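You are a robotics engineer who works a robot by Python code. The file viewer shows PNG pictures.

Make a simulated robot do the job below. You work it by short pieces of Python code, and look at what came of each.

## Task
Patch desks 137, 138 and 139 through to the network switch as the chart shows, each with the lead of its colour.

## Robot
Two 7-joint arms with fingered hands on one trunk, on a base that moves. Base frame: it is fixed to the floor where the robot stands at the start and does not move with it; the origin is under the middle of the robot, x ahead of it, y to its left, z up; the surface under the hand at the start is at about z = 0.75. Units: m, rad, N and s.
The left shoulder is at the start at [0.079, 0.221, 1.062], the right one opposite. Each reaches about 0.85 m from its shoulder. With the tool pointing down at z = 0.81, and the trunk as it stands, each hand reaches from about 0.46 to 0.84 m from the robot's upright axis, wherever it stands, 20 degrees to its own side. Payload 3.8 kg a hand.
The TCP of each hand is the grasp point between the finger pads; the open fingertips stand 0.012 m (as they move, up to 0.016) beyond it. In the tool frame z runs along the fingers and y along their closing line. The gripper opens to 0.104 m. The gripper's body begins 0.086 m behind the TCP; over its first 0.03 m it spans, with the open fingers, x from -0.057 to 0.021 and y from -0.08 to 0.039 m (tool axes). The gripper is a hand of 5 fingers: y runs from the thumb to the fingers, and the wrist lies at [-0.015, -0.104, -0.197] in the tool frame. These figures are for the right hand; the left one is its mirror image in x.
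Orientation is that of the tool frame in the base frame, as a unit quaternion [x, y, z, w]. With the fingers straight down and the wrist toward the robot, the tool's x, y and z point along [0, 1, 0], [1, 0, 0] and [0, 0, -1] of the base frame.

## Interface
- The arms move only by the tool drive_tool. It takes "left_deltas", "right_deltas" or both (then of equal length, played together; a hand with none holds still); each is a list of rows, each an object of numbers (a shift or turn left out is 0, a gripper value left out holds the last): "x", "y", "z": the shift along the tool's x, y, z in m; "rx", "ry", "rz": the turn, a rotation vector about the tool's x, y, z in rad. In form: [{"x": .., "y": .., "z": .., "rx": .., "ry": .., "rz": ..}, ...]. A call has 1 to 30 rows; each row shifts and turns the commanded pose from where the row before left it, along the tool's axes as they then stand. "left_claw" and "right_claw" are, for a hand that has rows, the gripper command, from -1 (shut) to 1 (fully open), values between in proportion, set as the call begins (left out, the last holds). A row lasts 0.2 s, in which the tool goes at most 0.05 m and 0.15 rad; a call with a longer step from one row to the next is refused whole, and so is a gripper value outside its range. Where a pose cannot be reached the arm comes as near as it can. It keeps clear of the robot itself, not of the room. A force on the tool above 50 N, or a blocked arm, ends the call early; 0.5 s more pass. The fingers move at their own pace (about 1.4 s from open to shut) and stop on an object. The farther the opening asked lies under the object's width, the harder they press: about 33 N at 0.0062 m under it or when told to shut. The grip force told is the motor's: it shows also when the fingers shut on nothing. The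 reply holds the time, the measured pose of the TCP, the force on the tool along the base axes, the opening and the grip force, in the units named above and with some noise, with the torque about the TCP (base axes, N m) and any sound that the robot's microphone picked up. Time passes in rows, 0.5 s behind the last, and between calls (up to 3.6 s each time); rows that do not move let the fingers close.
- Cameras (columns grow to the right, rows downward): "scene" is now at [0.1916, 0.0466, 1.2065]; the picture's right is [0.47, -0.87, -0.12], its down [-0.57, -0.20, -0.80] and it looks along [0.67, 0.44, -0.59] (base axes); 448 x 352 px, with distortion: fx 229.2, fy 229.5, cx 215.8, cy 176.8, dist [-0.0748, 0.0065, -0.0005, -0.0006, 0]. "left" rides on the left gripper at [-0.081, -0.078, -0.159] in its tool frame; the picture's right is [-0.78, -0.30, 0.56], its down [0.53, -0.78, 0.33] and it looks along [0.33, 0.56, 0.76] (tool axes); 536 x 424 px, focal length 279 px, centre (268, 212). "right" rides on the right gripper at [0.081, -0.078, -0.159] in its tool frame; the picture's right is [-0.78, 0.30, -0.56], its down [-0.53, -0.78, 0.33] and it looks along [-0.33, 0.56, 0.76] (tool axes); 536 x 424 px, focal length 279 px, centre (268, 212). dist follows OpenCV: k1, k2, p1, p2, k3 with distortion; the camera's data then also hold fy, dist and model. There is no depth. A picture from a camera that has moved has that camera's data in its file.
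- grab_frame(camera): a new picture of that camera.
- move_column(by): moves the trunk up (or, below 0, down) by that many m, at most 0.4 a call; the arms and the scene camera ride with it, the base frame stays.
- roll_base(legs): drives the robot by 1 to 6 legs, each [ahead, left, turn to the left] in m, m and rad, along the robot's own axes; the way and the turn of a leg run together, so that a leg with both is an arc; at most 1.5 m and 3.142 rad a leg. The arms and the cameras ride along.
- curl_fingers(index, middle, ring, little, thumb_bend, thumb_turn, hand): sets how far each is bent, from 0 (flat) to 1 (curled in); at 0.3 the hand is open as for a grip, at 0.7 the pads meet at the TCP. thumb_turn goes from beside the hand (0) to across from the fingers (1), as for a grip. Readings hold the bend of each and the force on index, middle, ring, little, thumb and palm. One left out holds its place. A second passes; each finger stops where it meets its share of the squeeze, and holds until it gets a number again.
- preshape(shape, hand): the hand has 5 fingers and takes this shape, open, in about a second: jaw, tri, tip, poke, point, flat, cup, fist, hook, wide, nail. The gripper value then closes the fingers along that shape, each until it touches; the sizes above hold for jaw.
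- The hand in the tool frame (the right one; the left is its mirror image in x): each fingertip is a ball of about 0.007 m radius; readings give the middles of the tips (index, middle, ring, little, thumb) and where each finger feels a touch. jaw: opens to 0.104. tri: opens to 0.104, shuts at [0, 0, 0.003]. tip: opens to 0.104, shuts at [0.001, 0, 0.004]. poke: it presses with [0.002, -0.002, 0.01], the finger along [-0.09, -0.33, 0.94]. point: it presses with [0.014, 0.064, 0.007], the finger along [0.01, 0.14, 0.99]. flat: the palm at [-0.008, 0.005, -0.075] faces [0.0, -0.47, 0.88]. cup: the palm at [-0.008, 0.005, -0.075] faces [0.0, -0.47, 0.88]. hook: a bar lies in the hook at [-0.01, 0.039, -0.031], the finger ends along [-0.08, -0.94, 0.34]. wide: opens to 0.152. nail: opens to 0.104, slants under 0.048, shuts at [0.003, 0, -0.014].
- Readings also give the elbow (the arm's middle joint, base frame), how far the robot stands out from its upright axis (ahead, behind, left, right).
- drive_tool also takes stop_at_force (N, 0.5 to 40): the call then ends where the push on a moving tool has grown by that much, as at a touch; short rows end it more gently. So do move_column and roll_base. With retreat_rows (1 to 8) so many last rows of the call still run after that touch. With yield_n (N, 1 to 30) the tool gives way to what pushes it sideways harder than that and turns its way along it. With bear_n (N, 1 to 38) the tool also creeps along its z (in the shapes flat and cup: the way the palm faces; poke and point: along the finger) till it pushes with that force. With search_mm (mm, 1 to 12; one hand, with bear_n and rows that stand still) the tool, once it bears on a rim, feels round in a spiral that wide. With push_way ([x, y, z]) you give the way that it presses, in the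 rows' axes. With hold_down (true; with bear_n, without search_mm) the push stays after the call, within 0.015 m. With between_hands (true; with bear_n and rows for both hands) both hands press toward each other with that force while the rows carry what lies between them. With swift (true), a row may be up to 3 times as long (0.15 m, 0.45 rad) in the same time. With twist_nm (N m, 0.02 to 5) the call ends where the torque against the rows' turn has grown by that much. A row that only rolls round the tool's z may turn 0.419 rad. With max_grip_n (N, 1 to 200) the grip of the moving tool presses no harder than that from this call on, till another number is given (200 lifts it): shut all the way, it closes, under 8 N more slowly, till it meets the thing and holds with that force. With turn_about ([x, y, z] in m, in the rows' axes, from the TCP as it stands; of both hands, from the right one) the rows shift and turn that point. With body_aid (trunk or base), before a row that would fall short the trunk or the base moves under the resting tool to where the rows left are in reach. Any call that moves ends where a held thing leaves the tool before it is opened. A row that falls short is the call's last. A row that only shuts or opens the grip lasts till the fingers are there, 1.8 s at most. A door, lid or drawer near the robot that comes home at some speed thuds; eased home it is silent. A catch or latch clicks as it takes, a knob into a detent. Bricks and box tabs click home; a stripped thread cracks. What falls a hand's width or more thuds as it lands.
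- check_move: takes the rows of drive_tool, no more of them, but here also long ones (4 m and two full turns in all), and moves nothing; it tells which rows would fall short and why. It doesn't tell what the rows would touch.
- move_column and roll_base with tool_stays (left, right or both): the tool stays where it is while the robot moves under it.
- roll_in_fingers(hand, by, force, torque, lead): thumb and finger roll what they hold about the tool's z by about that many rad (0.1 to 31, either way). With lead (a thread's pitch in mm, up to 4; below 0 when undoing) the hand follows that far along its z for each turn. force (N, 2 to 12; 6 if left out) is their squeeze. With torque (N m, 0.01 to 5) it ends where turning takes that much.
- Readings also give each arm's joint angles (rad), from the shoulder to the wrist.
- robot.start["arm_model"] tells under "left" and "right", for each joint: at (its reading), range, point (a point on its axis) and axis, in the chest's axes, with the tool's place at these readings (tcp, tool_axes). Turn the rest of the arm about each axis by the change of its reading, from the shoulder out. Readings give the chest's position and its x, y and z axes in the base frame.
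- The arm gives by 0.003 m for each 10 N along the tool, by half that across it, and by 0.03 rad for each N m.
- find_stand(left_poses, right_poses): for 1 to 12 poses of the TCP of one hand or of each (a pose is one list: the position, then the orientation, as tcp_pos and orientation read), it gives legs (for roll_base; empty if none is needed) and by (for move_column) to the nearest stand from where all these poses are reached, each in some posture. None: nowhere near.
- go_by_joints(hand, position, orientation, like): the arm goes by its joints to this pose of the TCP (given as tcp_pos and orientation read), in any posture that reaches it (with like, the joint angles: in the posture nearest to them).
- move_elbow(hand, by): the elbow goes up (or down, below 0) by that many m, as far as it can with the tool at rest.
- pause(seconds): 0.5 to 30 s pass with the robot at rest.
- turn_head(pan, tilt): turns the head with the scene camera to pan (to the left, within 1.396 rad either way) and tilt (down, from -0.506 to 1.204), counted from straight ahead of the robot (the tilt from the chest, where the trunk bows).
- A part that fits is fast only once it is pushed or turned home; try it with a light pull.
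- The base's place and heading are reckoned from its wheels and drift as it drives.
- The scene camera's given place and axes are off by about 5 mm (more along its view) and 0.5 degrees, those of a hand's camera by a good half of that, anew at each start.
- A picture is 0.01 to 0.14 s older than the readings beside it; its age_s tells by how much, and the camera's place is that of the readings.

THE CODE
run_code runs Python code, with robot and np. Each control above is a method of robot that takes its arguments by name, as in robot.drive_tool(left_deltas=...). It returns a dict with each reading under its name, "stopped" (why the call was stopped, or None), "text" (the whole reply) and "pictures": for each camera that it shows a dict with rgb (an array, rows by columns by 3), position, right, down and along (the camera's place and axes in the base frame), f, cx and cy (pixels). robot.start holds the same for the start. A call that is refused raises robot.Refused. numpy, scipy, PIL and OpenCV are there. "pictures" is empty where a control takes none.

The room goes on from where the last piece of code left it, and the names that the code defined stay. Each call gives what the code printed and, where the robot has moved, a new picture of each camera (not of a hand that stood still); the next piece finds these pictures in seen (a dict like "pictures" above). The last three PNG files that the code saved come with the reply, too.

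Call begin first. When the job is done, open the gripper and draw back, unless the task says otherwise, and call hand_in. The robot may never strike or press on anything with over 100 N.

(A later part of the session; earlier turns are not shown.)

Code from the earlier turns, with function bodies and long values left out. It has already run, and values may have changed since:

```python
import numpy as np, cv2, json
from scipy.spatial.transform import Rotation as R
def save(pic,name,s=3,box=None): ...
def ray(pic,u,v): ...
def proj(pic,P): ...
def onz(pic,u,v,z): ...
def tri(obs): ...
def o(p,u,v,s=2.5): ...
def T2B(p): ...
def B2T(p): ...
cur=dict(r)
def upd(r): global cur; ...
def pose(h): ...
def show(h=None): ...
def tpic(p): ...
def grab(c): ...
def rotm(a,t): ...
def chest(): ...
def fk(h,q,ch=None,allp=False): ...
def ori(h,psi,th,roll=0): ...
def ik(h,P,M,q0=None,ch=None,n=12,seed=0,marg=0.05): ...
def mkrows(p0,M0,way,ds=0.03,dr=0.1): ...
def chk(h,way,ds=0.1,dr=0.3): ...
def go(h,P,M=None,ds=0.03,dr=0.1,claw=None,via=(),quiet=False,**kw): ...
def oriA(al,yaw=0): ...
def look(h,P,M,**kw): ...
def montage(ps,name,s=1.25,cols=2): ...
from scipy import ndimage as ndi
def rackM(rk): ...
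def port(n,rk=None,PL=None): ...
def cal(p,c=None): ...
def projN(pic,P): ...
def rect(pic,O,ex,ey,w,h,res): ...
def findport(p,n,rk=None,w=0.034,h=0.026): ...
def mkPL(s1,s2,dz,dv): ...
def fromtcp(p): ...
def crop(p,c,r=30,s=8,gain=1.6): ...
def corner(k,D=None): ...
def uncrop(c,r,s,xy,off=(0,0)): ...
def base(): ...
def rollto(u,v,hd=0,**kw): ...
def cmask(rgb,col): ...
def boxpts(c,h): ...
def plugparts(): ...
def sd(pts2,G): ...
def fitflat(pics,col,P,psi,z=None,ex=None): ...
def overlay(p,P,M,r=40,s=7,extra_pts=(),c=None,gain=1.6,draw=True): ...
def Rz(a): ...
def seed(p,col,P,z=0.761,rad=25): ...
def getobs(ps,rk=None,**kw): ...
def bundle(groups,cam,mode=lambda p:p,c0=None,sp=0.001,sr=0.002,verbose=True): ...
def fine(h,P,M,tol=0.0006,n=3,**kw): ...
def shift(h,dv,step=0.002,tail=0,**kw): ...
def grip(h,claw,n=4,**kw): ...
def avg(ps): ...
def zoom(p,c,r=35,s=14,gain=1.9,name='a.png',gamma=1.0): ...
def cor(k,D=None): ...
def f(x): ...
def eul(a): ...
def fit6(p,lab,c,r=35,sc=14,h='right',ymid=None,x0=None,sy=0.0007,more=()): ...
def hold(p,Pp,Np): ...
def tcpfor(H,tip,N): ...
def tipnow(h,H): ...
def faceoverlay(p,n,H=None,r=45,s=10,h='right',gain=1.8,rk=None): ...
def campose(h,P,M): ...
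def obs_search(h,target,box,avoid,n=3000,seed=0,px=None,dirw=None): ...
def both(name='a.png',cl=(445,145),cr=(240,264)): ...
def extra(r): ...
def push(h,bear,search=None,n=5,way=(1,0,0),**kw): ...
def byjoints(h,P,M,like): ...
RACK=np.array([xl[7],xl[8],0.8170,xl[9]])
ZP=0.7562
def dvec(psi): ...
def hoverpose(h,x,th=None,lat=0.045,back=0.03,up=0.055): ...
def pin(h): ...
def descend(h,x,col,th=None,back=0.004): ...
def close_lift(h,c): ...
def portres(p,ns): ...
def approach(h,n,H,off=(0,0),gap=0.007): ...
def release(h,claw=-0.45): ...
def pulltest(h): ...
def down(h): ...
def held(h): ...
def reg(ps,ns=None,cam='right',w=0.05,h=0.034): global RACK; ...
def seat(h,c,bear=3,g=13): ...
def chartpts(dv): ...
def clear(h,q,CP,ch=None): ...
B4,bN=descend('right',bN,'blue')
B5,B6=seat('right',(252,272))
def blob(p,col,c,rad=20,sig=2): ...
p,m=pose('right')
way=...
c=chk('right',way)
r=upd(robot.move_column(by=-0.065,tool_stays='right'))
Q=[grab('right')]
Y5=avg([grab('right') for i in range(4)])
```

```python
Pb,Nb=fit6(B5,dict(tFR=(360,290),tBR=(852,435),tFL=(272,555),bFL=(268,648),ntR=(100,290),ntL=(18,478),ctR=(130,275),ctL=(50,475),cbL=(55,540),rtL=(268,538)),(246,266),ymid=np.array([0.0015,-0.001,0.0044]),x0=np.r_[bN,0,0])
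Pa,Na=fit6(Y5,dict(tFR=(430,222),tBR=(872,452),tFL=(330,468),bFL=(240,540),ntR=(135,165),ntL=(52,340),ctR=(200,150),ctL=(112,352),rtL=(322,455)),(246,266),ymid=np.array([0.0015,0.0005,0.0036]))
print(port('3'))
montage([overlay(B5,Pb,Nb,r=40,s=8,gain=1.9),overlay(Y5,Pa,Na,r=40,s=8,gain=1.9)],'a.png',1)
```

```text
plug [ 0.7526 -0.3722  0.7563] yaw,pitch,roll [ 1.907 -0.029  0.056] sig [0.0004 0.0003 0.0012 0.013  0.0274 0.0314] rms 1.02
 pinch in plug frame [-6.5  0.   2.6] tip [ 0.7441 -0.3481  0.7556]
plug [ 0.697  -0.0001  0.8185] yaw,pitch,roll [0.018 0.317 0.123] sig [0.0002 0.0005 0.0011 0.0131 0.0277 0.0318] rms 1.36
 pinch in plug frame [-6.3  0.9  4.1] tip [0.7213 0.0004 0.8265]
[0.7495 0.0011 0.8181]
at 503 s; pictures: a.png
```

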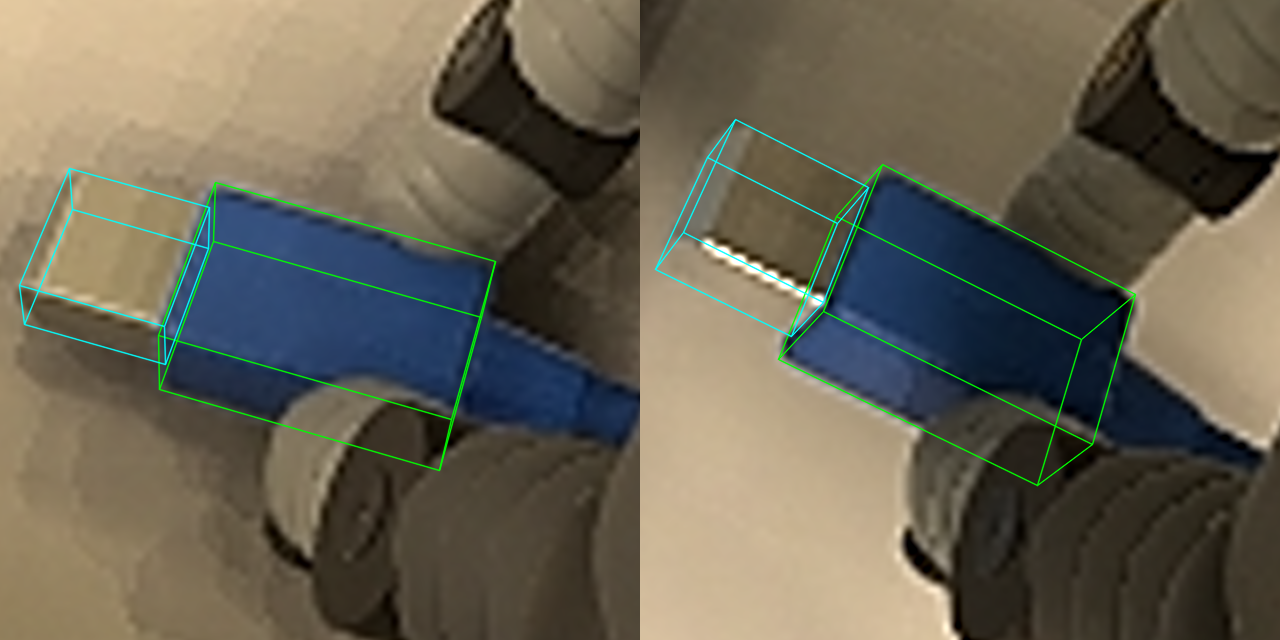

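```python
M=ori('right',RACK[3],0.52)
go('right',[0.688,0.004,0.785],M,ds=0.004,stop_at_force=3)
grip('right',-1,2,max_grip_n=5)
r=shift('right',[0,0,-0.027],0.001,stop_at_force=3);print(r.get('right_touch'))
a=grab('right')
r=upd(robot.drive_tool(right_deltas=[{}]*6,bear_n=3,push_way=down('right')));print('bear',pose('right')[0],B2T(r['right_mean force']).round(1),r['right_finger forces'],r.get('right_touch'))
b=grab('right')
montage([crop(p,(252,272),45,6,1.9)[0] for p in(a,b)],'a.png',1)
```

```text
go right p [0.6875 0.0035 0.7852] err [-0.0005 -0.0005  0.0002] rot err [-0.004  0.003 -0.001] F [-0.9 -0.3 -0.8] w 0.0063 el [ 0.4  -0.16  1.02] stop None
grip w 0.0089 g 3.6 ff [4.1, 0.0, 0.0, 0.0, 4.1, 0.0] F [ 0.1 -0.1  0.2] p [0.6873 0.0035 0.7852] tips [0.0007, 0.0137, 0.0041] [0.0009, -0.0132, 0.0025] None
shift [0.6874 0.0034 0.7645] moved [  0.1  -0.  -20.7] F [-0.  -0.1  1.8] w 0.0081 ff [4.4, 0.0, 0.0, 0.0, 4.6, 0.0] stop stopped in row 26 (right hand): the force on the tool changed by as much as was asked; the commanded pose now lies on the row's line, as far along as the tool got
[[0.0013, 0.0075, 0.0035], None, None, None, [0.0015, -0.0085, 0.0046]]
bear [0.6878 0.0033 0.7629] [0.6 0.4 2.4] [6.0, 0.0, 0.0, 0.0, 7.0, 0.0] [[0.0013, 0.0077, 0.0041], None, None, None, [0.0, -0.009, 0.0042]]
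at 513 s; pictures: scene, right, a.png
```

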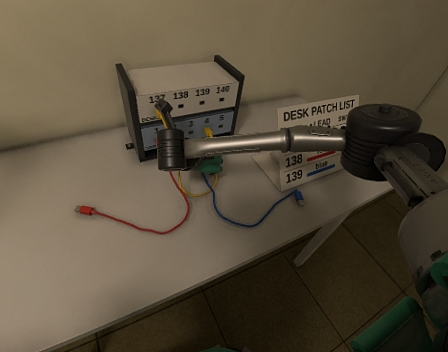

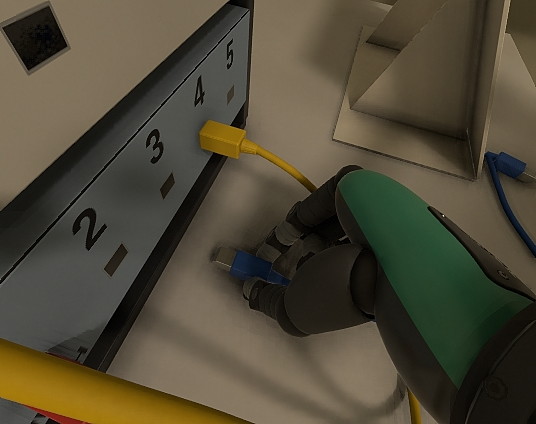

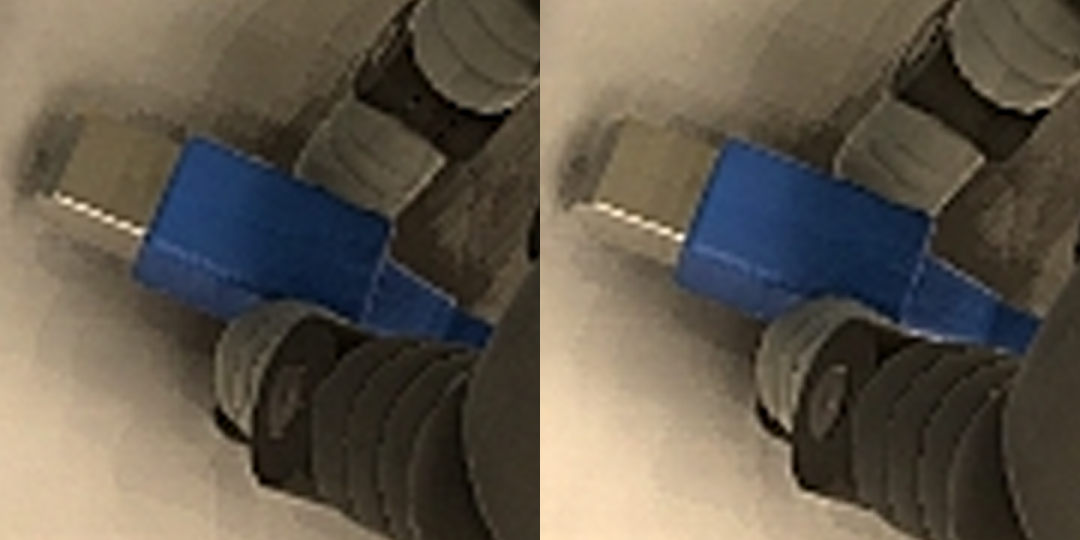

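```python
grip('right',-0.58,4)
p2=grab('right');y=fitflat([p2],'blue',[0.696,0.003,ZP],0.0,ZP);P,M_=pose('right');print(y,(Rz(y[3]).T@(P+M_@pin('right')-y[:3])*1000).round(1))
montage([overlay(p2,y[:3],Rz(y[3]),r=45,s=6,draw=dr) for dr in(0,1)],'a.png',1)
```

```text
grip w 0.0212 g 0.1 ff [0.1, 0.0, 0.1, 0.0, 1.7, 0.1] F [ 0.4 -0.1  1.7] p [0.6877 0.0031 0.7624] tips [0.0013, 0.0148, 0.0039] [0.0015, -0.0144, 0.0024] None
[0.698  0.004  0.7562 0.0451] [-8.   0.   3.5]
at 516 s; pictures: scene, right, a.png
```

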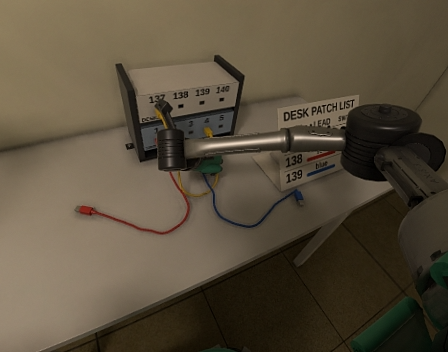

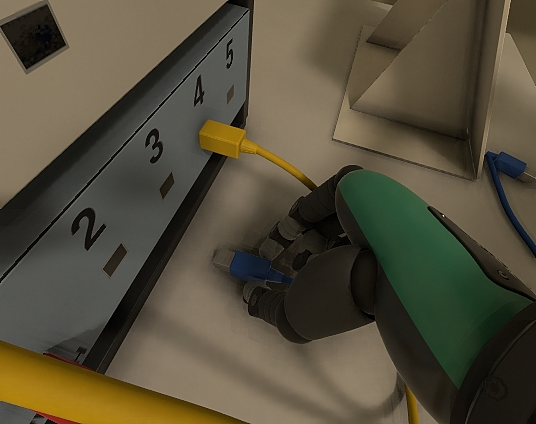

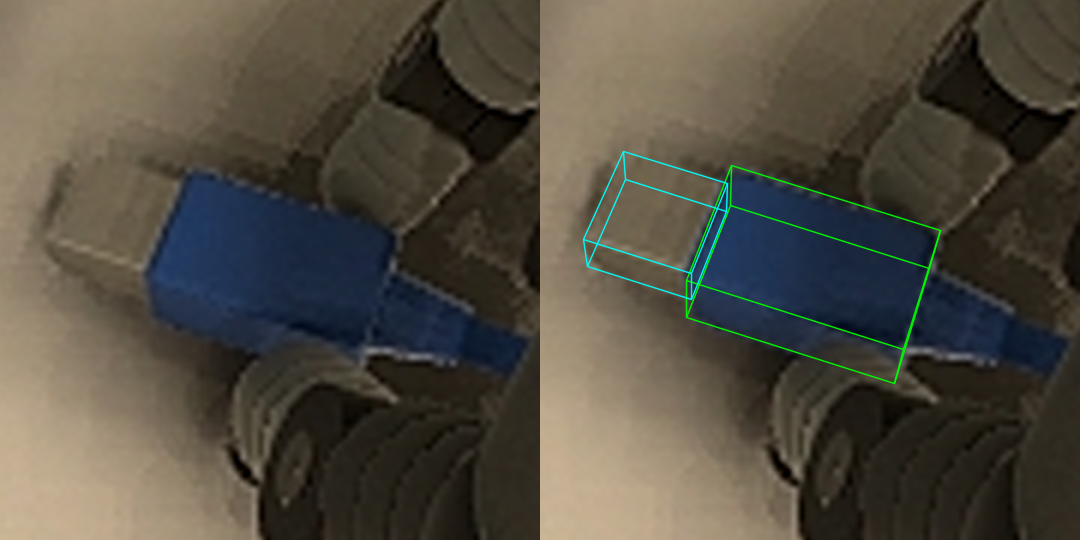

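```python
shift('right',[0.003,0,0],0.001)
Y3,Y4=seat('right',(252,272))
assert held('right')
go('right',port('3')+[-0.06,0,0.004],ori('right',RACK[3],0.5),ds=0.005,stop_at_force=4)
upd(robot.pause(seconds=1));print(cur['right_fingertips'][0],cur['right_fingertips'][4],cur.get('right_touch'),cur['right_finger forces'])
Y5=avg([grab('right') for i in range(4)])
zoom(Y5,(246,266),name='b.png',gain=1.9)
portres(Y5,['138','139','140','2','3','5'])
```

```text
shift [0.6899 0.0028 0.7629] moved [ 2.2 -0.3  0.5] F [-1.8  0.7  5.4] w 0.0218 ff [0.0, 0.1, 0.1, 0.2, 4.8, 0.0] stop None
bear [0.692  0.0025 0.7645] [-0.6  0.6  3.3] [0.0, 0.1, 0.0, 0.0, 2.9, 0.0] [None, None, None, None, [-0.0062, -0.0211, 0.0114]]
grip w 0.0047 g 5.9 ff [7.7, 0.0, 0.1, 0.1, 10.2, 0.1] F [0.1 0.6 2.7] p [0.692  0.0025 0.7644] tips [0.0011, 0.011, 0.0041] [0.0007, -0.0144, 0.0041] None
[[0.0012, 0.0073, 0.005], None, None, None, [-0.0013, -0.0099, 0.0062]]
grip w 0.0044 g 10.3 ff [11.0, 0.0, 0.0, 0.0, 13.3, 0.0] F [-0.1  0.6  3. ] p [0.692  0.0026 0.7642] tips [0.0011, 0.011, 0.0041] [0.001, -0.0134, 0.0041] None
[[0.0004, 0.007, 0.0049], None, None, None, [-0.0009, -0.0101, 0.0058]]
shift [0.6929 0.0029 0.7756] moved [ 0.9  0.3 11.4] F [-0.1  0.3 -0.2] w 0.003 ff [8.0, 0.0, 0.0, 0.1, 8.0, 0.0] stop None
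[[0.0008, 0.0068, 0.0054], None, None, None, [0.0008, -0.0086, 0.0043]]
Traceback (most recent call last):
  File "code93", line 4, in <module>
    assert held('right')
           ~~~~^^^^^^^^^
AssertionError
at 522 s; pictures: scene, right, a.png
```

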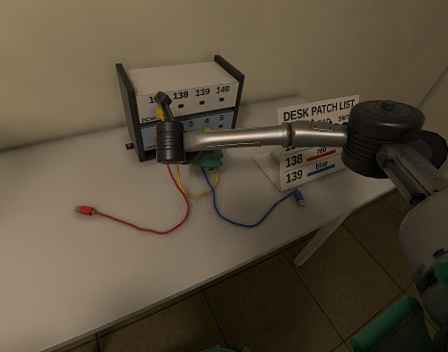

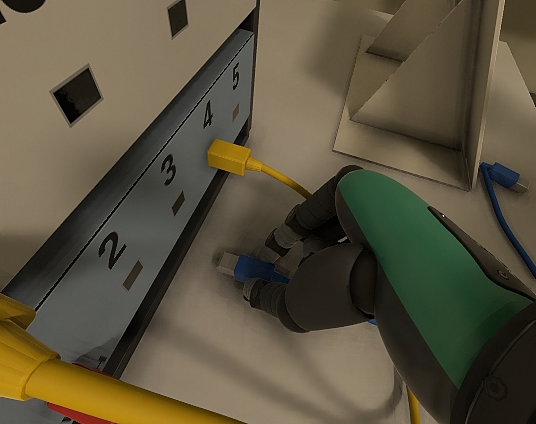

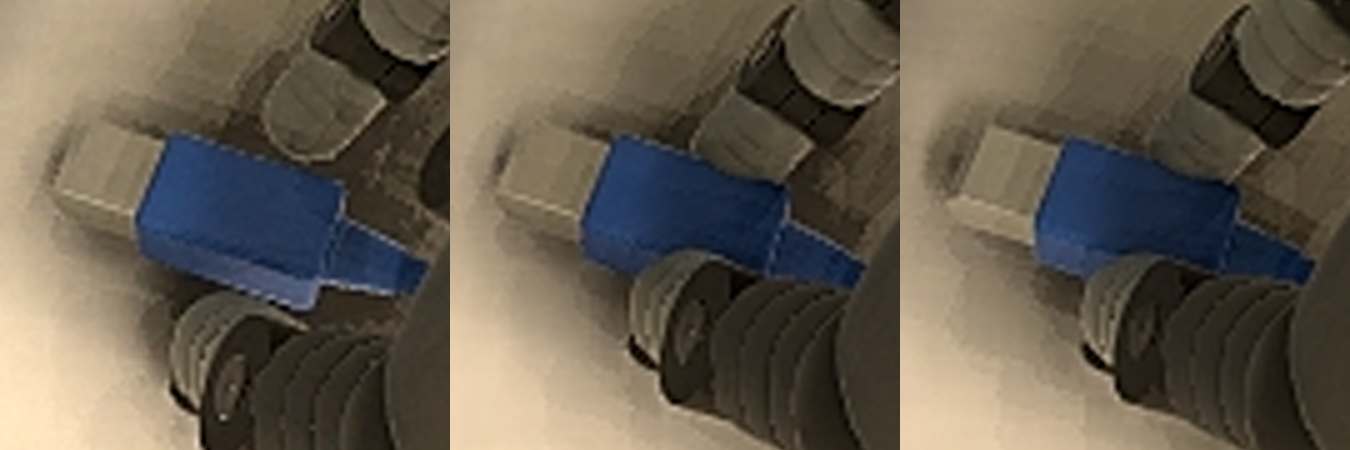

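```python
def held(h):
    t=cur.get(h+'_touch')
    return cur[h+'_finger forces'][0]>2 and t is not None and t[0] is not None and t[4] is not None and t[0][1]-t[4][1]>0.011
assert held('right')
go('right',port('3')+[-0.06,0,0.004],ori('right',RACK[3],0.5),ds=0.005,stop_at_force=4)
upd(robot.pause(seconds=1));print(cur['right_fingertips'][0],cur['right_fingertips'][4],cur.get('right_touch'),cur['right_finger forces'])
Y5=avg([grab('right') for i in range(4)])
zoom(Y5,(246,266),name='b.png',gain=1.9)
portres(Y5,['138','139','140','2','3','5'])
```

```text
go right p [0.6876 0.0014 0.8214] err [-0.0018  0.0003 -0.0007] rot err [-0.001 -0.007 -0.004] F [-0.4 -0.2  0.1] w 0.003 el [ 0.4  -0.17  1.04] stop None
[0.0008, 0.0116, 0.0051] [0.0011, -0.0132, 0.0042] [[0.0013, 0.0073, 0.005], None, None, None, [0.0011, -0.009, 0.0039]] [7.7, 0.0, 0.0, 0.0, 7.6, 0.0]
138 px res [-1.3 -0.4] on face mm [-0.   0.4  0.8]
139 px res [-0.7 -0.6] on face mm [-0.   0.5  0.8]
140 px res [-0.5 -0.6] on face mm [-0.   0.7  0.8]
2 px res [-0.8  0.2] on face mm [-0.   0.4  1. ]
3 px res [-0.4 -0.3] on face mm [-0.   0.3  1. ]
5 px res [-0.5  0.1] on face mm [-0.   1.1  1. ]
at 526 s; pictures: scene, right, b.png
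```

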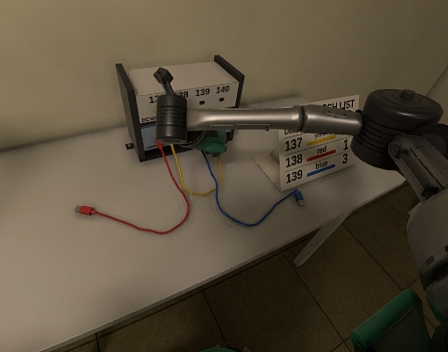

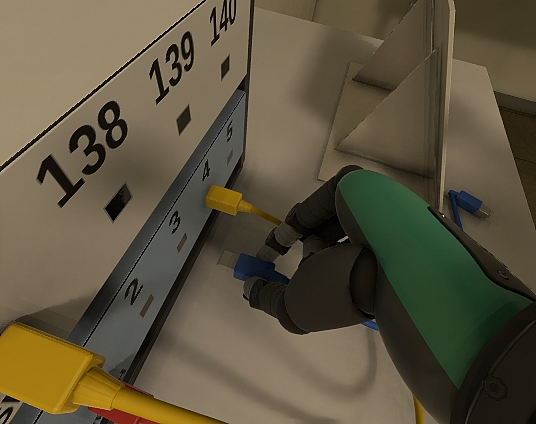

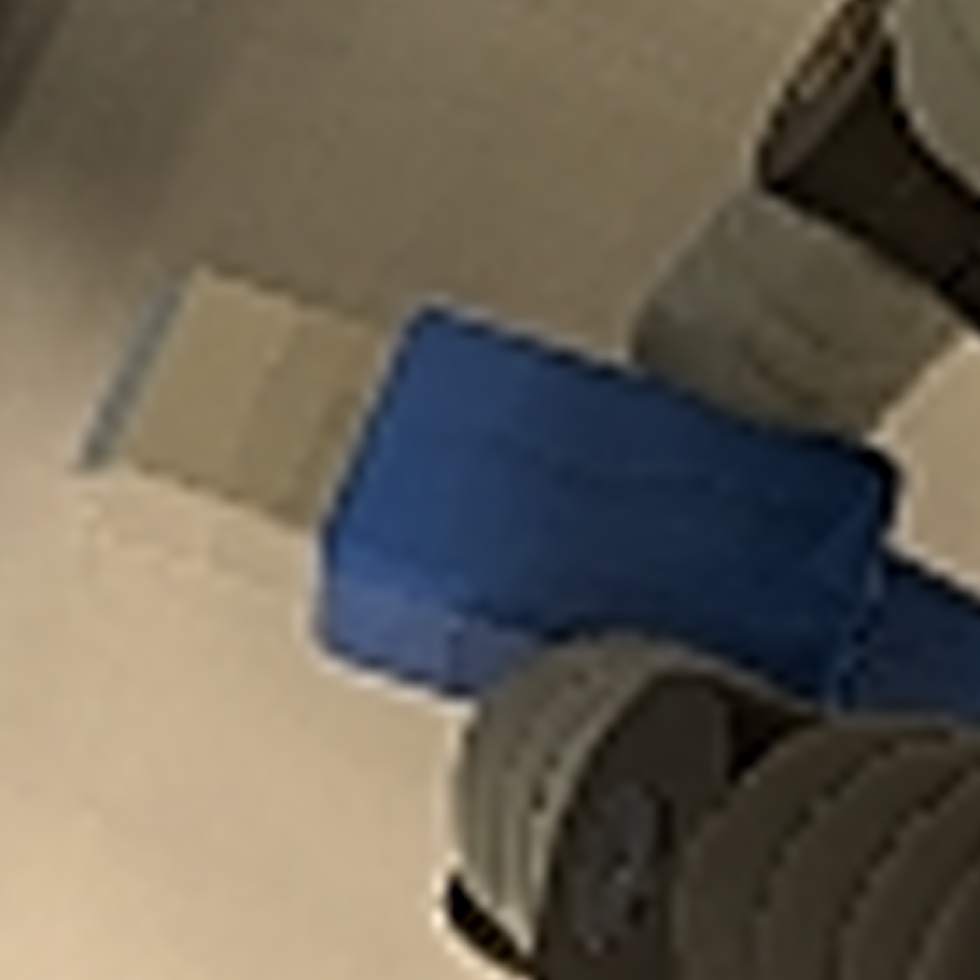

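```python
Pa,Na=fit6(Y5,dict(tFR=(422,298),tBR=(905,458),tFL=(320,540),bFL=(312,648),ntR=(175,282),ntL=(80,462),ctR=(205,268),ctL=(112,462),rtL=(315,530)),(246,266),ymid=np.array([0.0012,-0.0008,0.0044]))
e=R.from_matrix(Na).as_euler('ZYX');e[1]*=-1;print(e)
H=hold(Y5,Pa+[0,-0.0003,0],eul([e[0],e[1]+0.02,e[2]-0.05]))
Y6=approach('right','3',H)
r=shift('right',[0.014,0,0],0.0006,stop_at_force=2,max_grip_n=15)
print('tip-port',((tipnow('right',H)-port('3'))*1000).round(1),r['right_finger forces'])
Y7=grab('right')
montage([faceoverlay(p,'3',H,r=40,s=8,gain=1.8) for p in(Y6,Y7)],'a.png',1)
```

```text
plug [0.6948 0.0017 0.8172] yaw,pitch,roll [-0.001 -0.073  0.121] sig [0.0002 0.0004 0.0011 0.0137 0.0285 0.0331] rms 0.79
 pinch in plug frame [-4.7  0.6  1.2] tip [0.7203 0.0017 0.8154]
[-0.0008 -0.0731  0.1209]
go right p [ 0.698  -0.0014  0.8233] err [-0.0008 -0.0021  0.0013] rot err [ 0.003 -0.004 -0.002] F [-0.7  0.1 -0.7] w 0.0055 el [ 0.4  -0.16  1.05] stop None
go right p [0.7095 0.002  0.8224] err [-0.0002  0.0013  0.0004] rot err [0.    0.    0.004] F [-0.   0.4  0.3] w 0.0055 el [ 0.41 -0.15  1.05] stop None
fine [0.7095 0.0002 0.8221] err [-0.2 -0.5  0.1] rot [-0.001  0.001 -0.005] F [ 0.5  0.1 -0.5]
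tip-port [-7.2 -0.7  0.1]
shift [0.7186 0.0006 0.8203] moved [ 9.2  0.4 -1.8] F [-1.1 -0.1  0.5] w 0.0049 ff [10.4, 0.1, 0.1, 0.0, 9.6, 0.0] stop stopped in row 19 (right hand): the force on the tool changed by as much as was asked; the commanded pose now lies on the row's line, as far along as the tool got
tip-port [ 1.9 -0.2 -1.7] [10.4, 0.1, 0.1, 0.0, 9.6, 0.0]
at 534 s; pictures: scene, right, a.png
```

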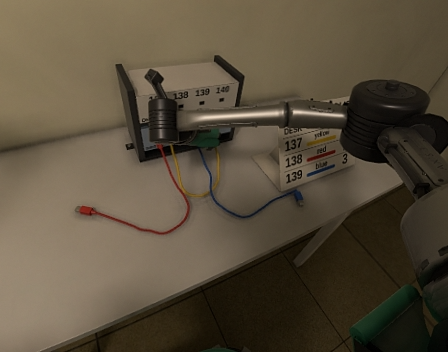

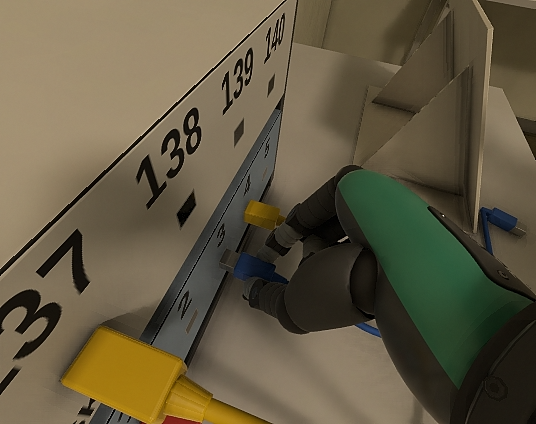

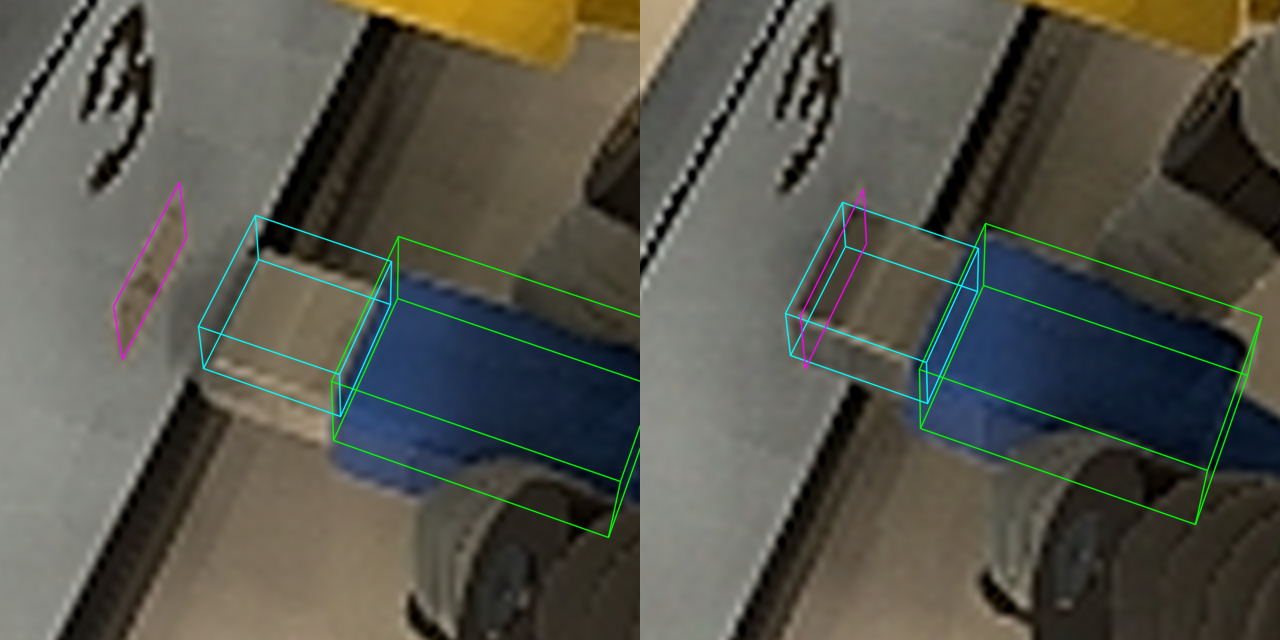

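```python
r=push('right',17,3)
print('tip-port',((tipnow('right',H)-port('3'))*1000).round(1),r['right_fingertips'][0],r['right_fingertips'][4],r['right_moment'])
Y8=grab('right');montage([faceoverlay(p,'3',None,r=40,s=8,gain=1.8) for p in(Y7,Y8)],'a.png',1)
```

```text
push [0.7266 0.0004 0.8235] moved [ 8.  -0.2  3.2] F [-7.6 -0.8  0.8] w 0.0032 ff [15.9, 0.0, 0.0, 0.0, 15.9, 0.0] stop stopped in row 5 (right hand): it sank and bears again, or is held from two sides; the commanded pose is now the measured one t 541.6
  >> the right tool went since the first touch: [0.0047, 0.0027, 0.0019]
tip-port [ 9.7 -0.  -0.1] [0.0014, 0.0111, 0.0056] [0.0024, -0.0133, 0.0042] [-0.05, 0.04, 0.03]
at 542 s; pictures: scene, right, a.png
```

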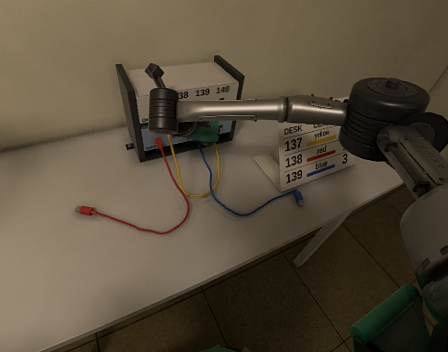

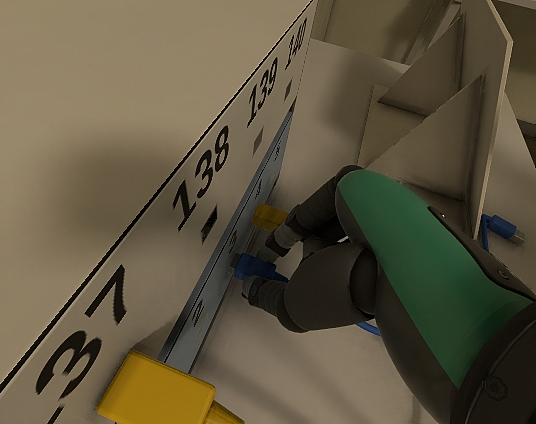

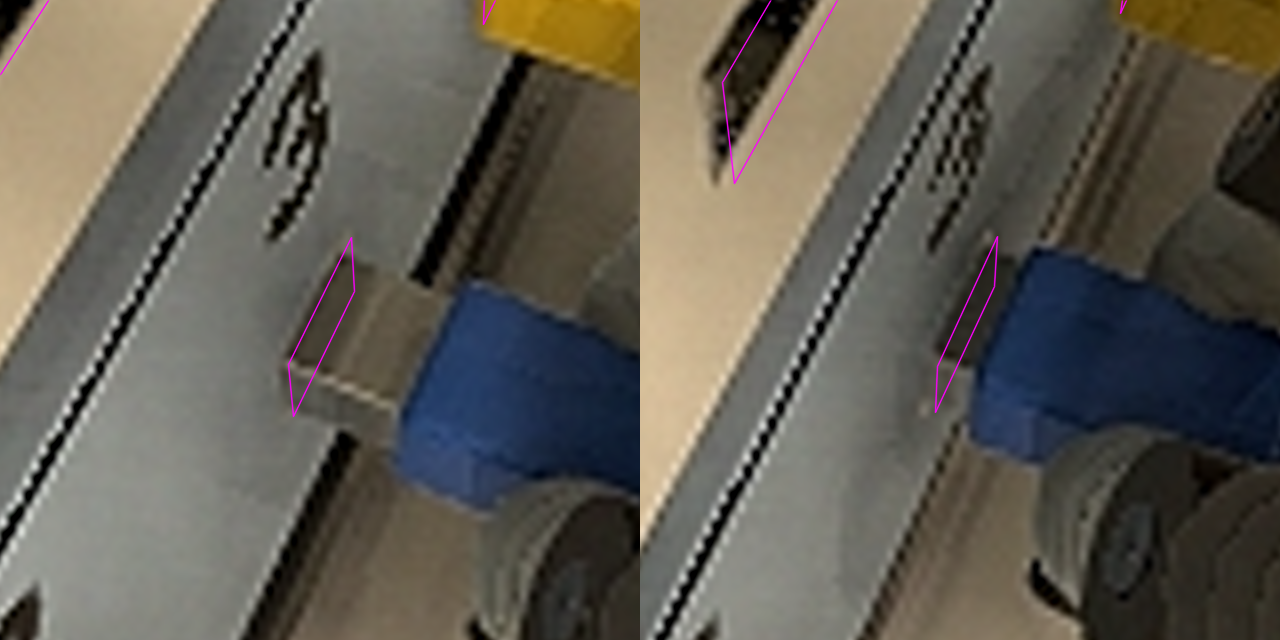

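```python
shift('right',[0,0,-0.001],0.0005)
r=push('right',18,None,n=12)
print('tip-port',((tipnow('right',H)-port('3'))*1000).round(1),r['right_fingertips'][0],r['right_fingertips'][4],r['right_moment'])
Y9=grab('right');montage([faceoverlay(p,'3',None,r=40,s=8,gain=1.8) for p in(Y8,Y9)],'a.png',1)
```

```text
shift [0.7268 0.0002 0.8233] moved [ 0.1 -0.2 -0.2] F [-4.2  0.4  2.2] w 0.0032 ff [16.1, 0.1, 0.0, 0.1, 17.0, 0.0] stop None
push [ 0.7322 -0.      0.8236] moved [ 5.5 -0.2  0.3] F [-12.4   0.2   2.3] w 0.0029 ff [16.6, 0.0, 0.1, 0.0, 18.2, 0.0] stop None t 545.1
  >> heard: snap
tip-port [15.2 -0.5 -0.2] [0.0014, 0.0111, 0.0056] [0.0012, -0.0127, 0.0035] [0.01, 0.02, -0.01]
at 545 s; pictures: scene, right, a.png
```

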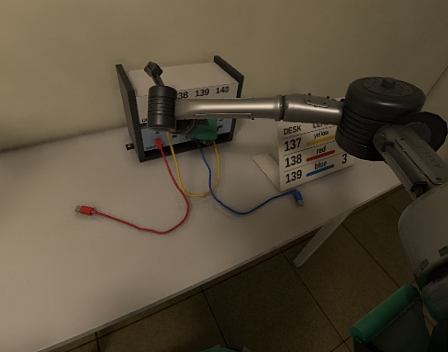

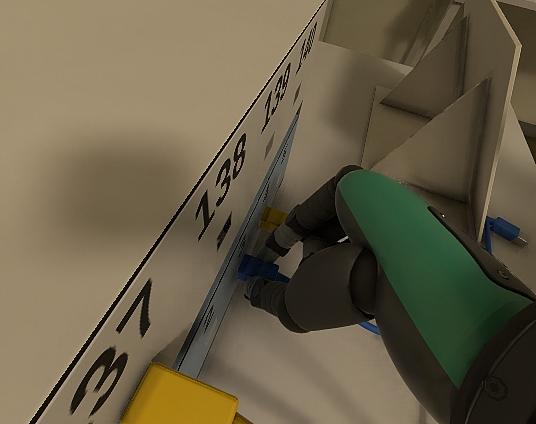

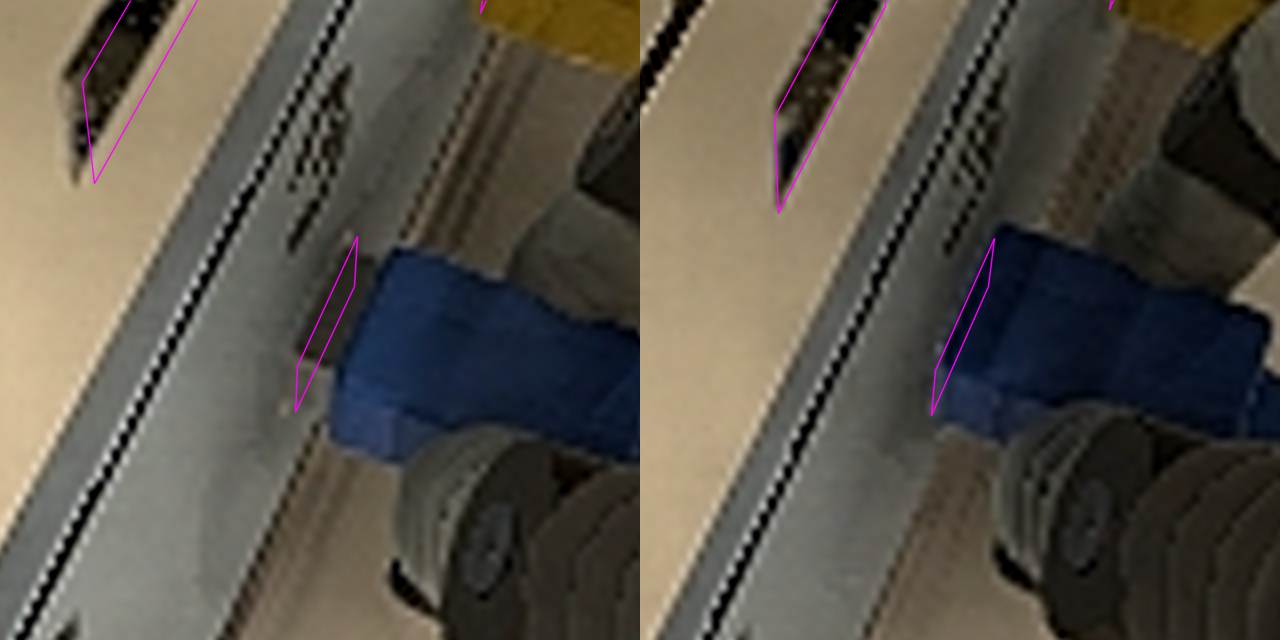

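```python
F=pulltest('right')
if F[0]>1.5:
    release('right',-0.5)
    Y9=grab('right');montage([crop(Y9,projN(cal(Y9),port('3')),60,6,1.8)[0]],'a.png',1,1)
```

```text
shift [ 0.7311 -0.0002  0.8231] moved [-1.2 -0.1 -0.5] F [-5.4  0.2  0.1] w 0.0029 ff [15.9, 0.0, 0.0, 0.1, 15.9, 0.0] stop stopped in row 2 (right hand): the force on the tool changed by as much as was asked; the commanded pose now lies on the row's line, as far along as the tool got
pull [-5.5  0.2  0.8] [ 0.7312 -0.0004  0.8228]
shift [ 0.7291 -0.0003  0.8233] moved [-2.1  0.2  0.5] F [ 1.1 -0.2  2.1] w 0.0037 ff [8.5, 0.1, 0.0, 0.1, 9.1, 0.0] stop None
pull [0.  1.1 1.2] [ 0.7291 -0.0005  0.8232]
shift [ 0.7286 -0.0019  0.8219] moved [-0.5 -1.4 -1.3] F [-0.1 -0.6 -0.9] w 0.0051 ff [13.4, 0.0, 0.1, 0.0, 13.0, 0.0] stop stopped in row 5 (right hand): the force on the tool changed by as much as was asked; the commanded pose now lies on the row's line, as far along as the tool got
pull [ 0.7 -0.1 -0.2] [ 0.7306 -0.0015  0.8235]
shift [ 0.7305 -0.0015  0.8236] moved [-0.1  0.   0.1] F [ 2.8 -0.   1.6] w 0.0034 ff [10.8, 0.0, 0.0, 0.0, 11.4, 0.1] stop stopped in row 3 (right hand): the force on the tool changed by as much as was asked; the commanded pose now lies on the row's line, as far along as the tool got
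pull [3.3 0.8 0.2] [ 0.7307 -0.0015  0.8237]
grip w 0.0283 g 0.0 ff [0.1, 0.1, 0.0, 0.0, 0.0, 0.1] F [0.6 0.1 0. ] p [ 0.7308 -0.002   0.8231] tips [0.0003, 0.0215, 0.0044] [0.0004, -0.0223, 0.0032] None
go right p [ 0.6793 -0.0031  0.8916] err [-0.0015 -0.001  -0.0015] rot err [0. 0. 0.] F [ 1.3 -0.  -0.9] w 0.0283 el [ 0.4  -0.18  1.09] stop None
at 559 s; pictures: scene, right, left, a.png
```

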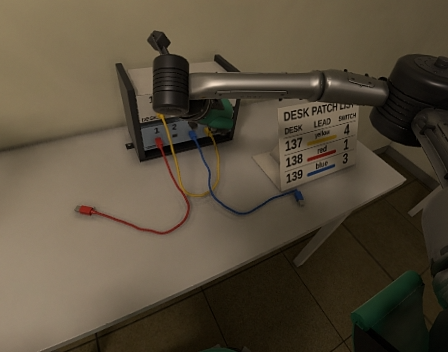

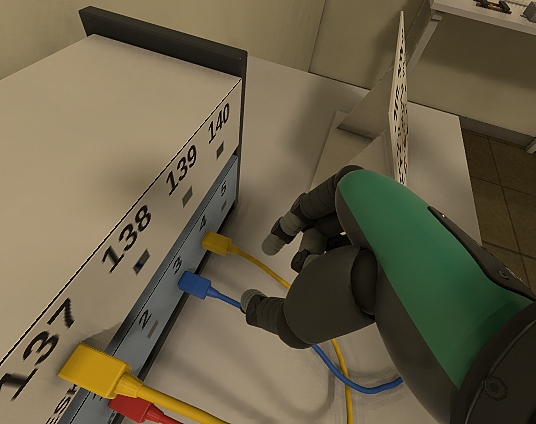

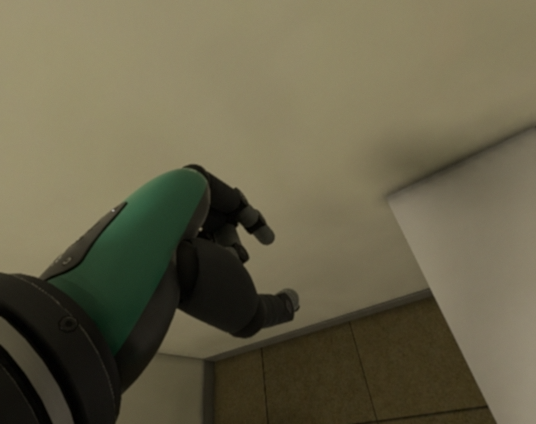

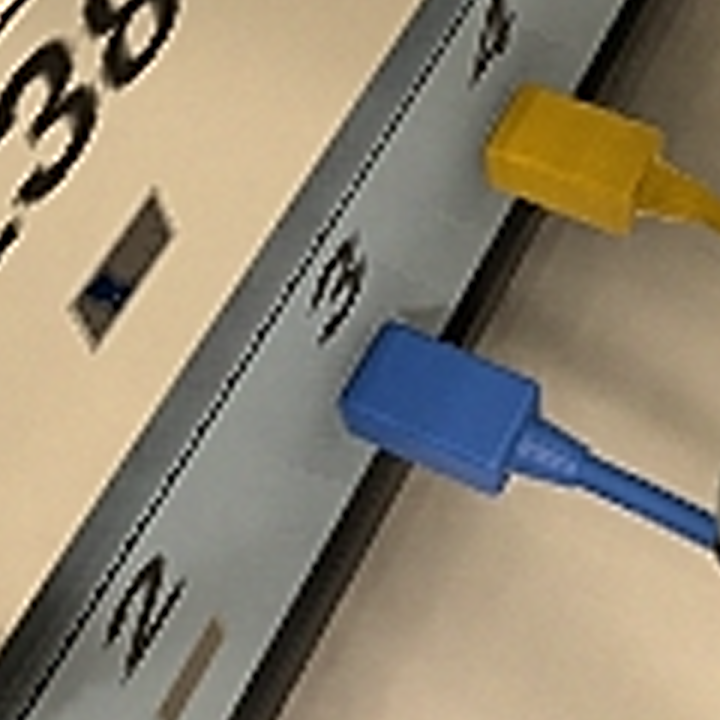

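```python
upd(robot.turn_head(pan=-0.2,tilt=0.6))
sc=grab('scene');m=ndi.gaussian_filter(cmask(sc['rgb'],'red'),2);m[:,170:]=0;yy,xx=np.unravel_index(m.argmax(),m.shape);rp=onz(sc,xx,yy,ZP);print(xx,yy,rp)
way=[([0.65,0.02,1.0],ori('right',0.1,0.5)),([0.62,0.2,0.97],ori('right',0.6,0.5)),([0.60,0.28,0.88],ori('right',0.9,0.5))]
c=chk('right',way)
if 'every row' in c['text']:
    Z=look('right',*way[-1],via=way[:-1],claw=-0.5)
    rL=fitflat([Z],'red',seed(Z,'red',rp,z=ZP,rad=40),0.95,ZP);print(rL)
    montage([overlay(Z,rL[:3],Rz(rL[3]),draw=dr) for dr in(0,1)],'a.png',1)
```

```text
146 195 [0.6382 0.2934 0.7562]
6 every row is in reach
right fingertips at the last pose, as now bent (base frame): [[0.457, 0.496, 0.877], [0.424, 0.471, 0.918], [0.417, 0.454, 0.917], [0.411, 0.442, 0.918], [0.415, 0.506, 0.878]]
go right p [0.6015 0.2773 0.8821] err [ 0.0015 -0.0027  0.0021] rot err [-0.    -0.006 -0.003] F [-1.1  0.   0. ] w 0.0283 el [ 0.44 -0.06  1.15] stop None
[0.6316 0.291  0.7562 0.9994]
at 564 s; pictures: scene, right, a.png
```

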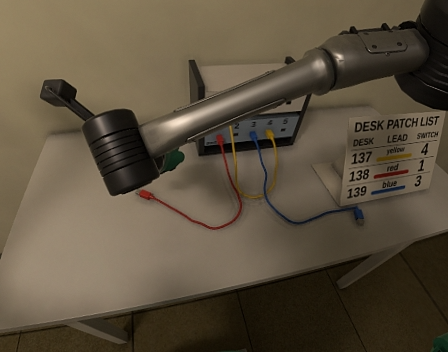

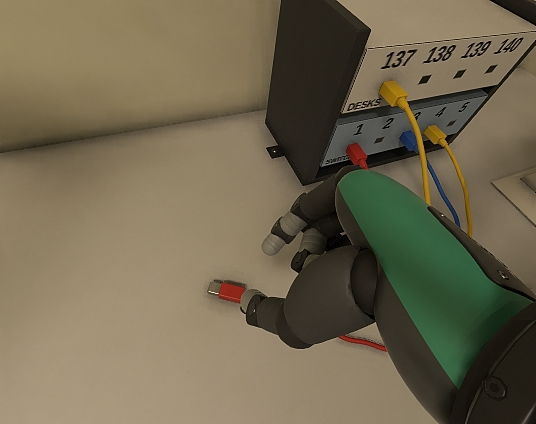

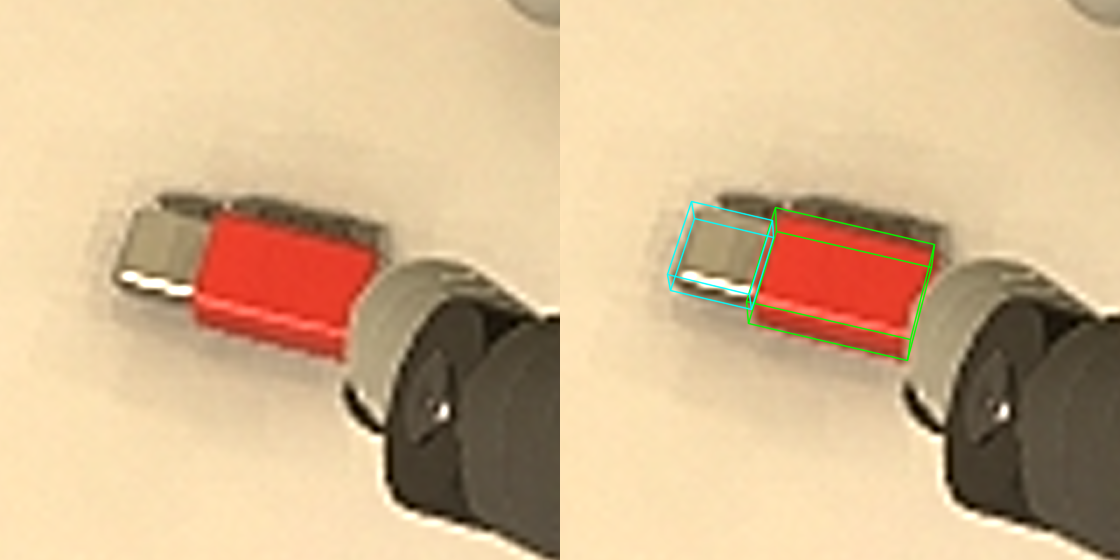

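```python
Ph,Mh=hoverpose('right',rL,th=0.55,lat=0.008,back=0.035,up=0.04)
Z=look('right',Ph,Mh,ds=0.015)
rL=fitflat([Z],'red',rL[:3],rL[3],ZP);print(rL)
Z,rL=descend('right',rL,'red',th=0.55)
Y3,Y4=seat('right',(252,272))
```

```text
go right p [0.6033 0.2698 0.7957] err [-0.0027  0.0039 -0.0005] rot err [-0.002  0.006  0.005] F [-0.5  0.  -0.1] w 0.0283 el [ 0.45 -0.06  1.11] stop None
[0.6319 0.2903 0.7562 0.9847]
go right p [0.6291 0.2865 0.7798] err [ 0.0004  0.0018 -0.0007] rot err [ 0.005 -0.001 -0.001] F [-0.5  0.2 -0.4] w 0.0283 el [ 0.46 -0.05  1.09] stop None
fine [0.6285 0.2852 0.7776] err [-0.2  0.5 -0.9] rot [-0.006  0.    -0.002] F [ 0.4  1.  -0.1]
shift [0.6288 0.2854 0.7675] moved [  0.3   0.2 -10.1] F [-0.4 -0.   0. ] w 0.0283 ff [0.1, 0.0, 0.0, 0.0, 0.1, 0.0] stop None
refit [0.6296 0.2914 0.7562 0.9765]
fine [0.6257 0.2862 0.7686] err [-0.7  0.4  1.1] rot [ 0.002 -0.    -0.001] F [-0.2  0.4 -1. ]
shift [0.628  0.2861 0.7625] moved [ 2.3 -0.2 -6.1] F [-1.   0.3  1. ] w 0.0276 ff [0.0, 0.1, 0.0, 0.1, 1.2, 0.0] stop stopped in row 11 (right hand): the force on the tool changed by as much as was asked; the commanded pose now lies on the row's line, as far along as the tool got
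[None, None, None, None, [-0.005, -0.0227, 0.0119]]
refit [0.6322 0.2904 0.7562 0.9718] pinch in plug frame [-3.5  1.5  3.7]
bear [0.6261 0.2854 0.7609] [0.1 0.5 2.3] [0.2, 0.1, 0.0, 0.1, 2.6, 0.1] [None, None, None, None, [-0.0054, -0.0217, 0.0113]]
grip w 0.013 g 5.6 ff [5.1, 0.0, 0.0, 0.0, 6.8, 0.0] F [-0.6  0.3  2.6] p [0.6269 0.2852 0.7613] tips [0.0019, 0.0137, 0.0042] [0.0007, -0.013, 0.0036] None
[[0.0016, 0.0083, 0.003], None, None, None, [0.0001, -0.0092, 0.0043]]
grip w 0.0111 g 3.9 ff [7.0, 0.0, 0.0, 0.0, 9.3, 0.0] F [-0.5 -0.1  2.1] p [0.6269 0.285  0.7614] tips [0.0019, 0.0137, 0.0042] [0.002, -0.0118, 0.0031] None
[[0.0008, 0.0077, 0.0043], None, None, None, [-0.0006, -0.0095, 0.0059]]
shift [0.6269 0.2855 0.7764] moved [-0.   0.4 15. ] F [-0.2  0.1 -0.1] w 0.0099 ff [5.1, 0.1, 0.1, 0.0, 5.0, 0.1] stop None
[[0.0004, 0.0085, 0.0036], None, None, None, [0.0018, -0.0071, 0.0029]]
at 580 s; pictures: scene, right, a.png
```

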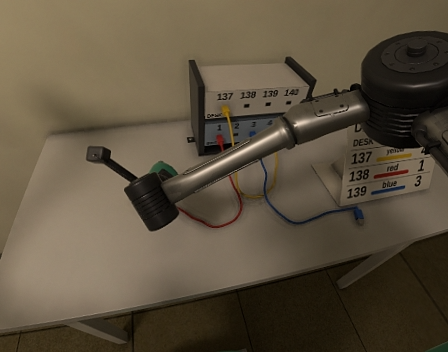

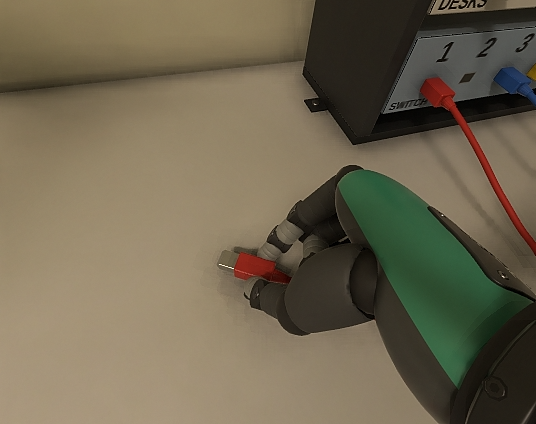

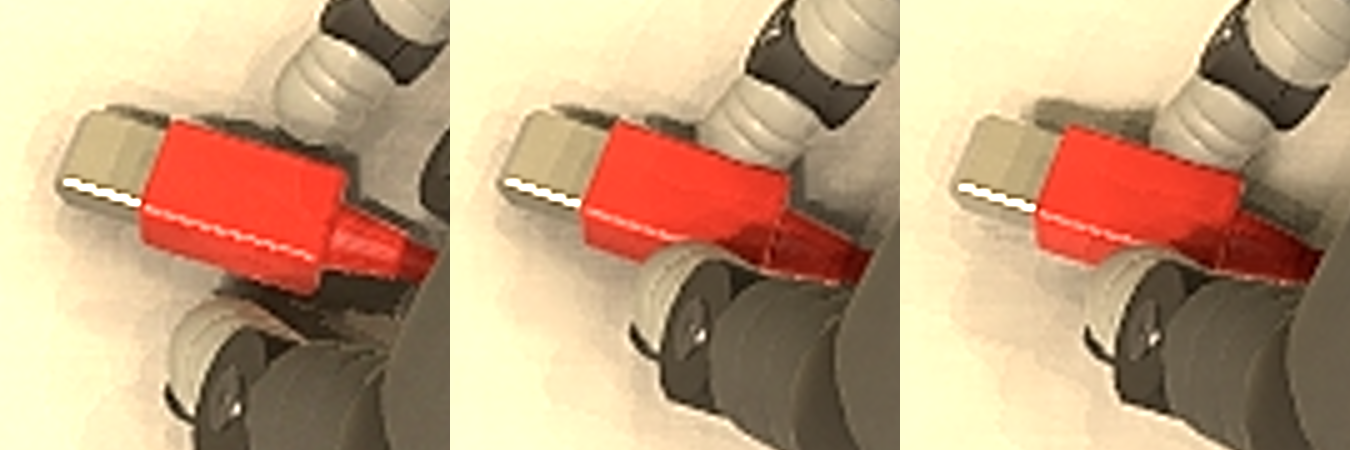

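```python
assert held('right')
th=0.55
way=[([0.645,0.23,0.87],ori('right',0.65,th)),([0.672,0.13,0.94],ori('right',0.2,th)),([0.68,0.05,0.94],ori('right',0.03,th)),(port('138')+[-0.06,0,0.005],ori('right',RACK[3],th))]
c=chk('right',way)
if 'every row' in c['text']:
    go('right',*way[-1],via=way[:-1],ds=0.01,dr=0.05,max_grip_n=15)
    upd(robot.pause(seconds=1));print(cur['right_fingertips'][0],cur['right_fingertips'][4],cur.get('right_touch'),cur['right_finger forces'])
    Y5=avg([grab('right') for i in range(4)])
    zoom(Y5,(246,266),name='a.png',gain=1.6);zoom(Y3,(246,266),name='b.png',gain=1.2)
    portres(Y5,['138','139','140','2','5'])
```

```text
6 every row is in reach
right fingertips at the last pose, as now bent (base frame): [[0.625, 0.293, 0.904], [0.582, 0.289, 0.953], [0.566, 0.284, 0.949], [0.553, 0.28, 0.948], [0.615, 0.316, 0.905]]
go right p [0.6888 0.0271 0.9074] err [ 0.0001 -0.002  -0.0007] rot err [ 0.004 -0.    -0.006] F [-0.1 -0.7 -0.7] w 0.0098 el [ 0.41 -0.15  1.14] stop None
[0.0015, 0.0125, 0.0041] [0.002, -0.0131, 0.0025] [[0.0007, 0.0085, 0.0034], None, None, None, [0.0024, -0.0074, 0.0033]] [6.1, 0.0, 0.0, 0.0, 6.2, 0.0]
138 px res [-1.9  0. ] on face mm [-0.   1.7  3.2]
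139 px res [-1.5 -0.3] on face mm [-0.1  2.5  3.2]
140 px res [-1.2 -0.6] on face mm [-0.1  3.   3.2]
2 px res [-1.5 -0.2] on face mm [-0.   1.4  5.2]
at 590 s; pictures: scene, right, a.png, b.png
```

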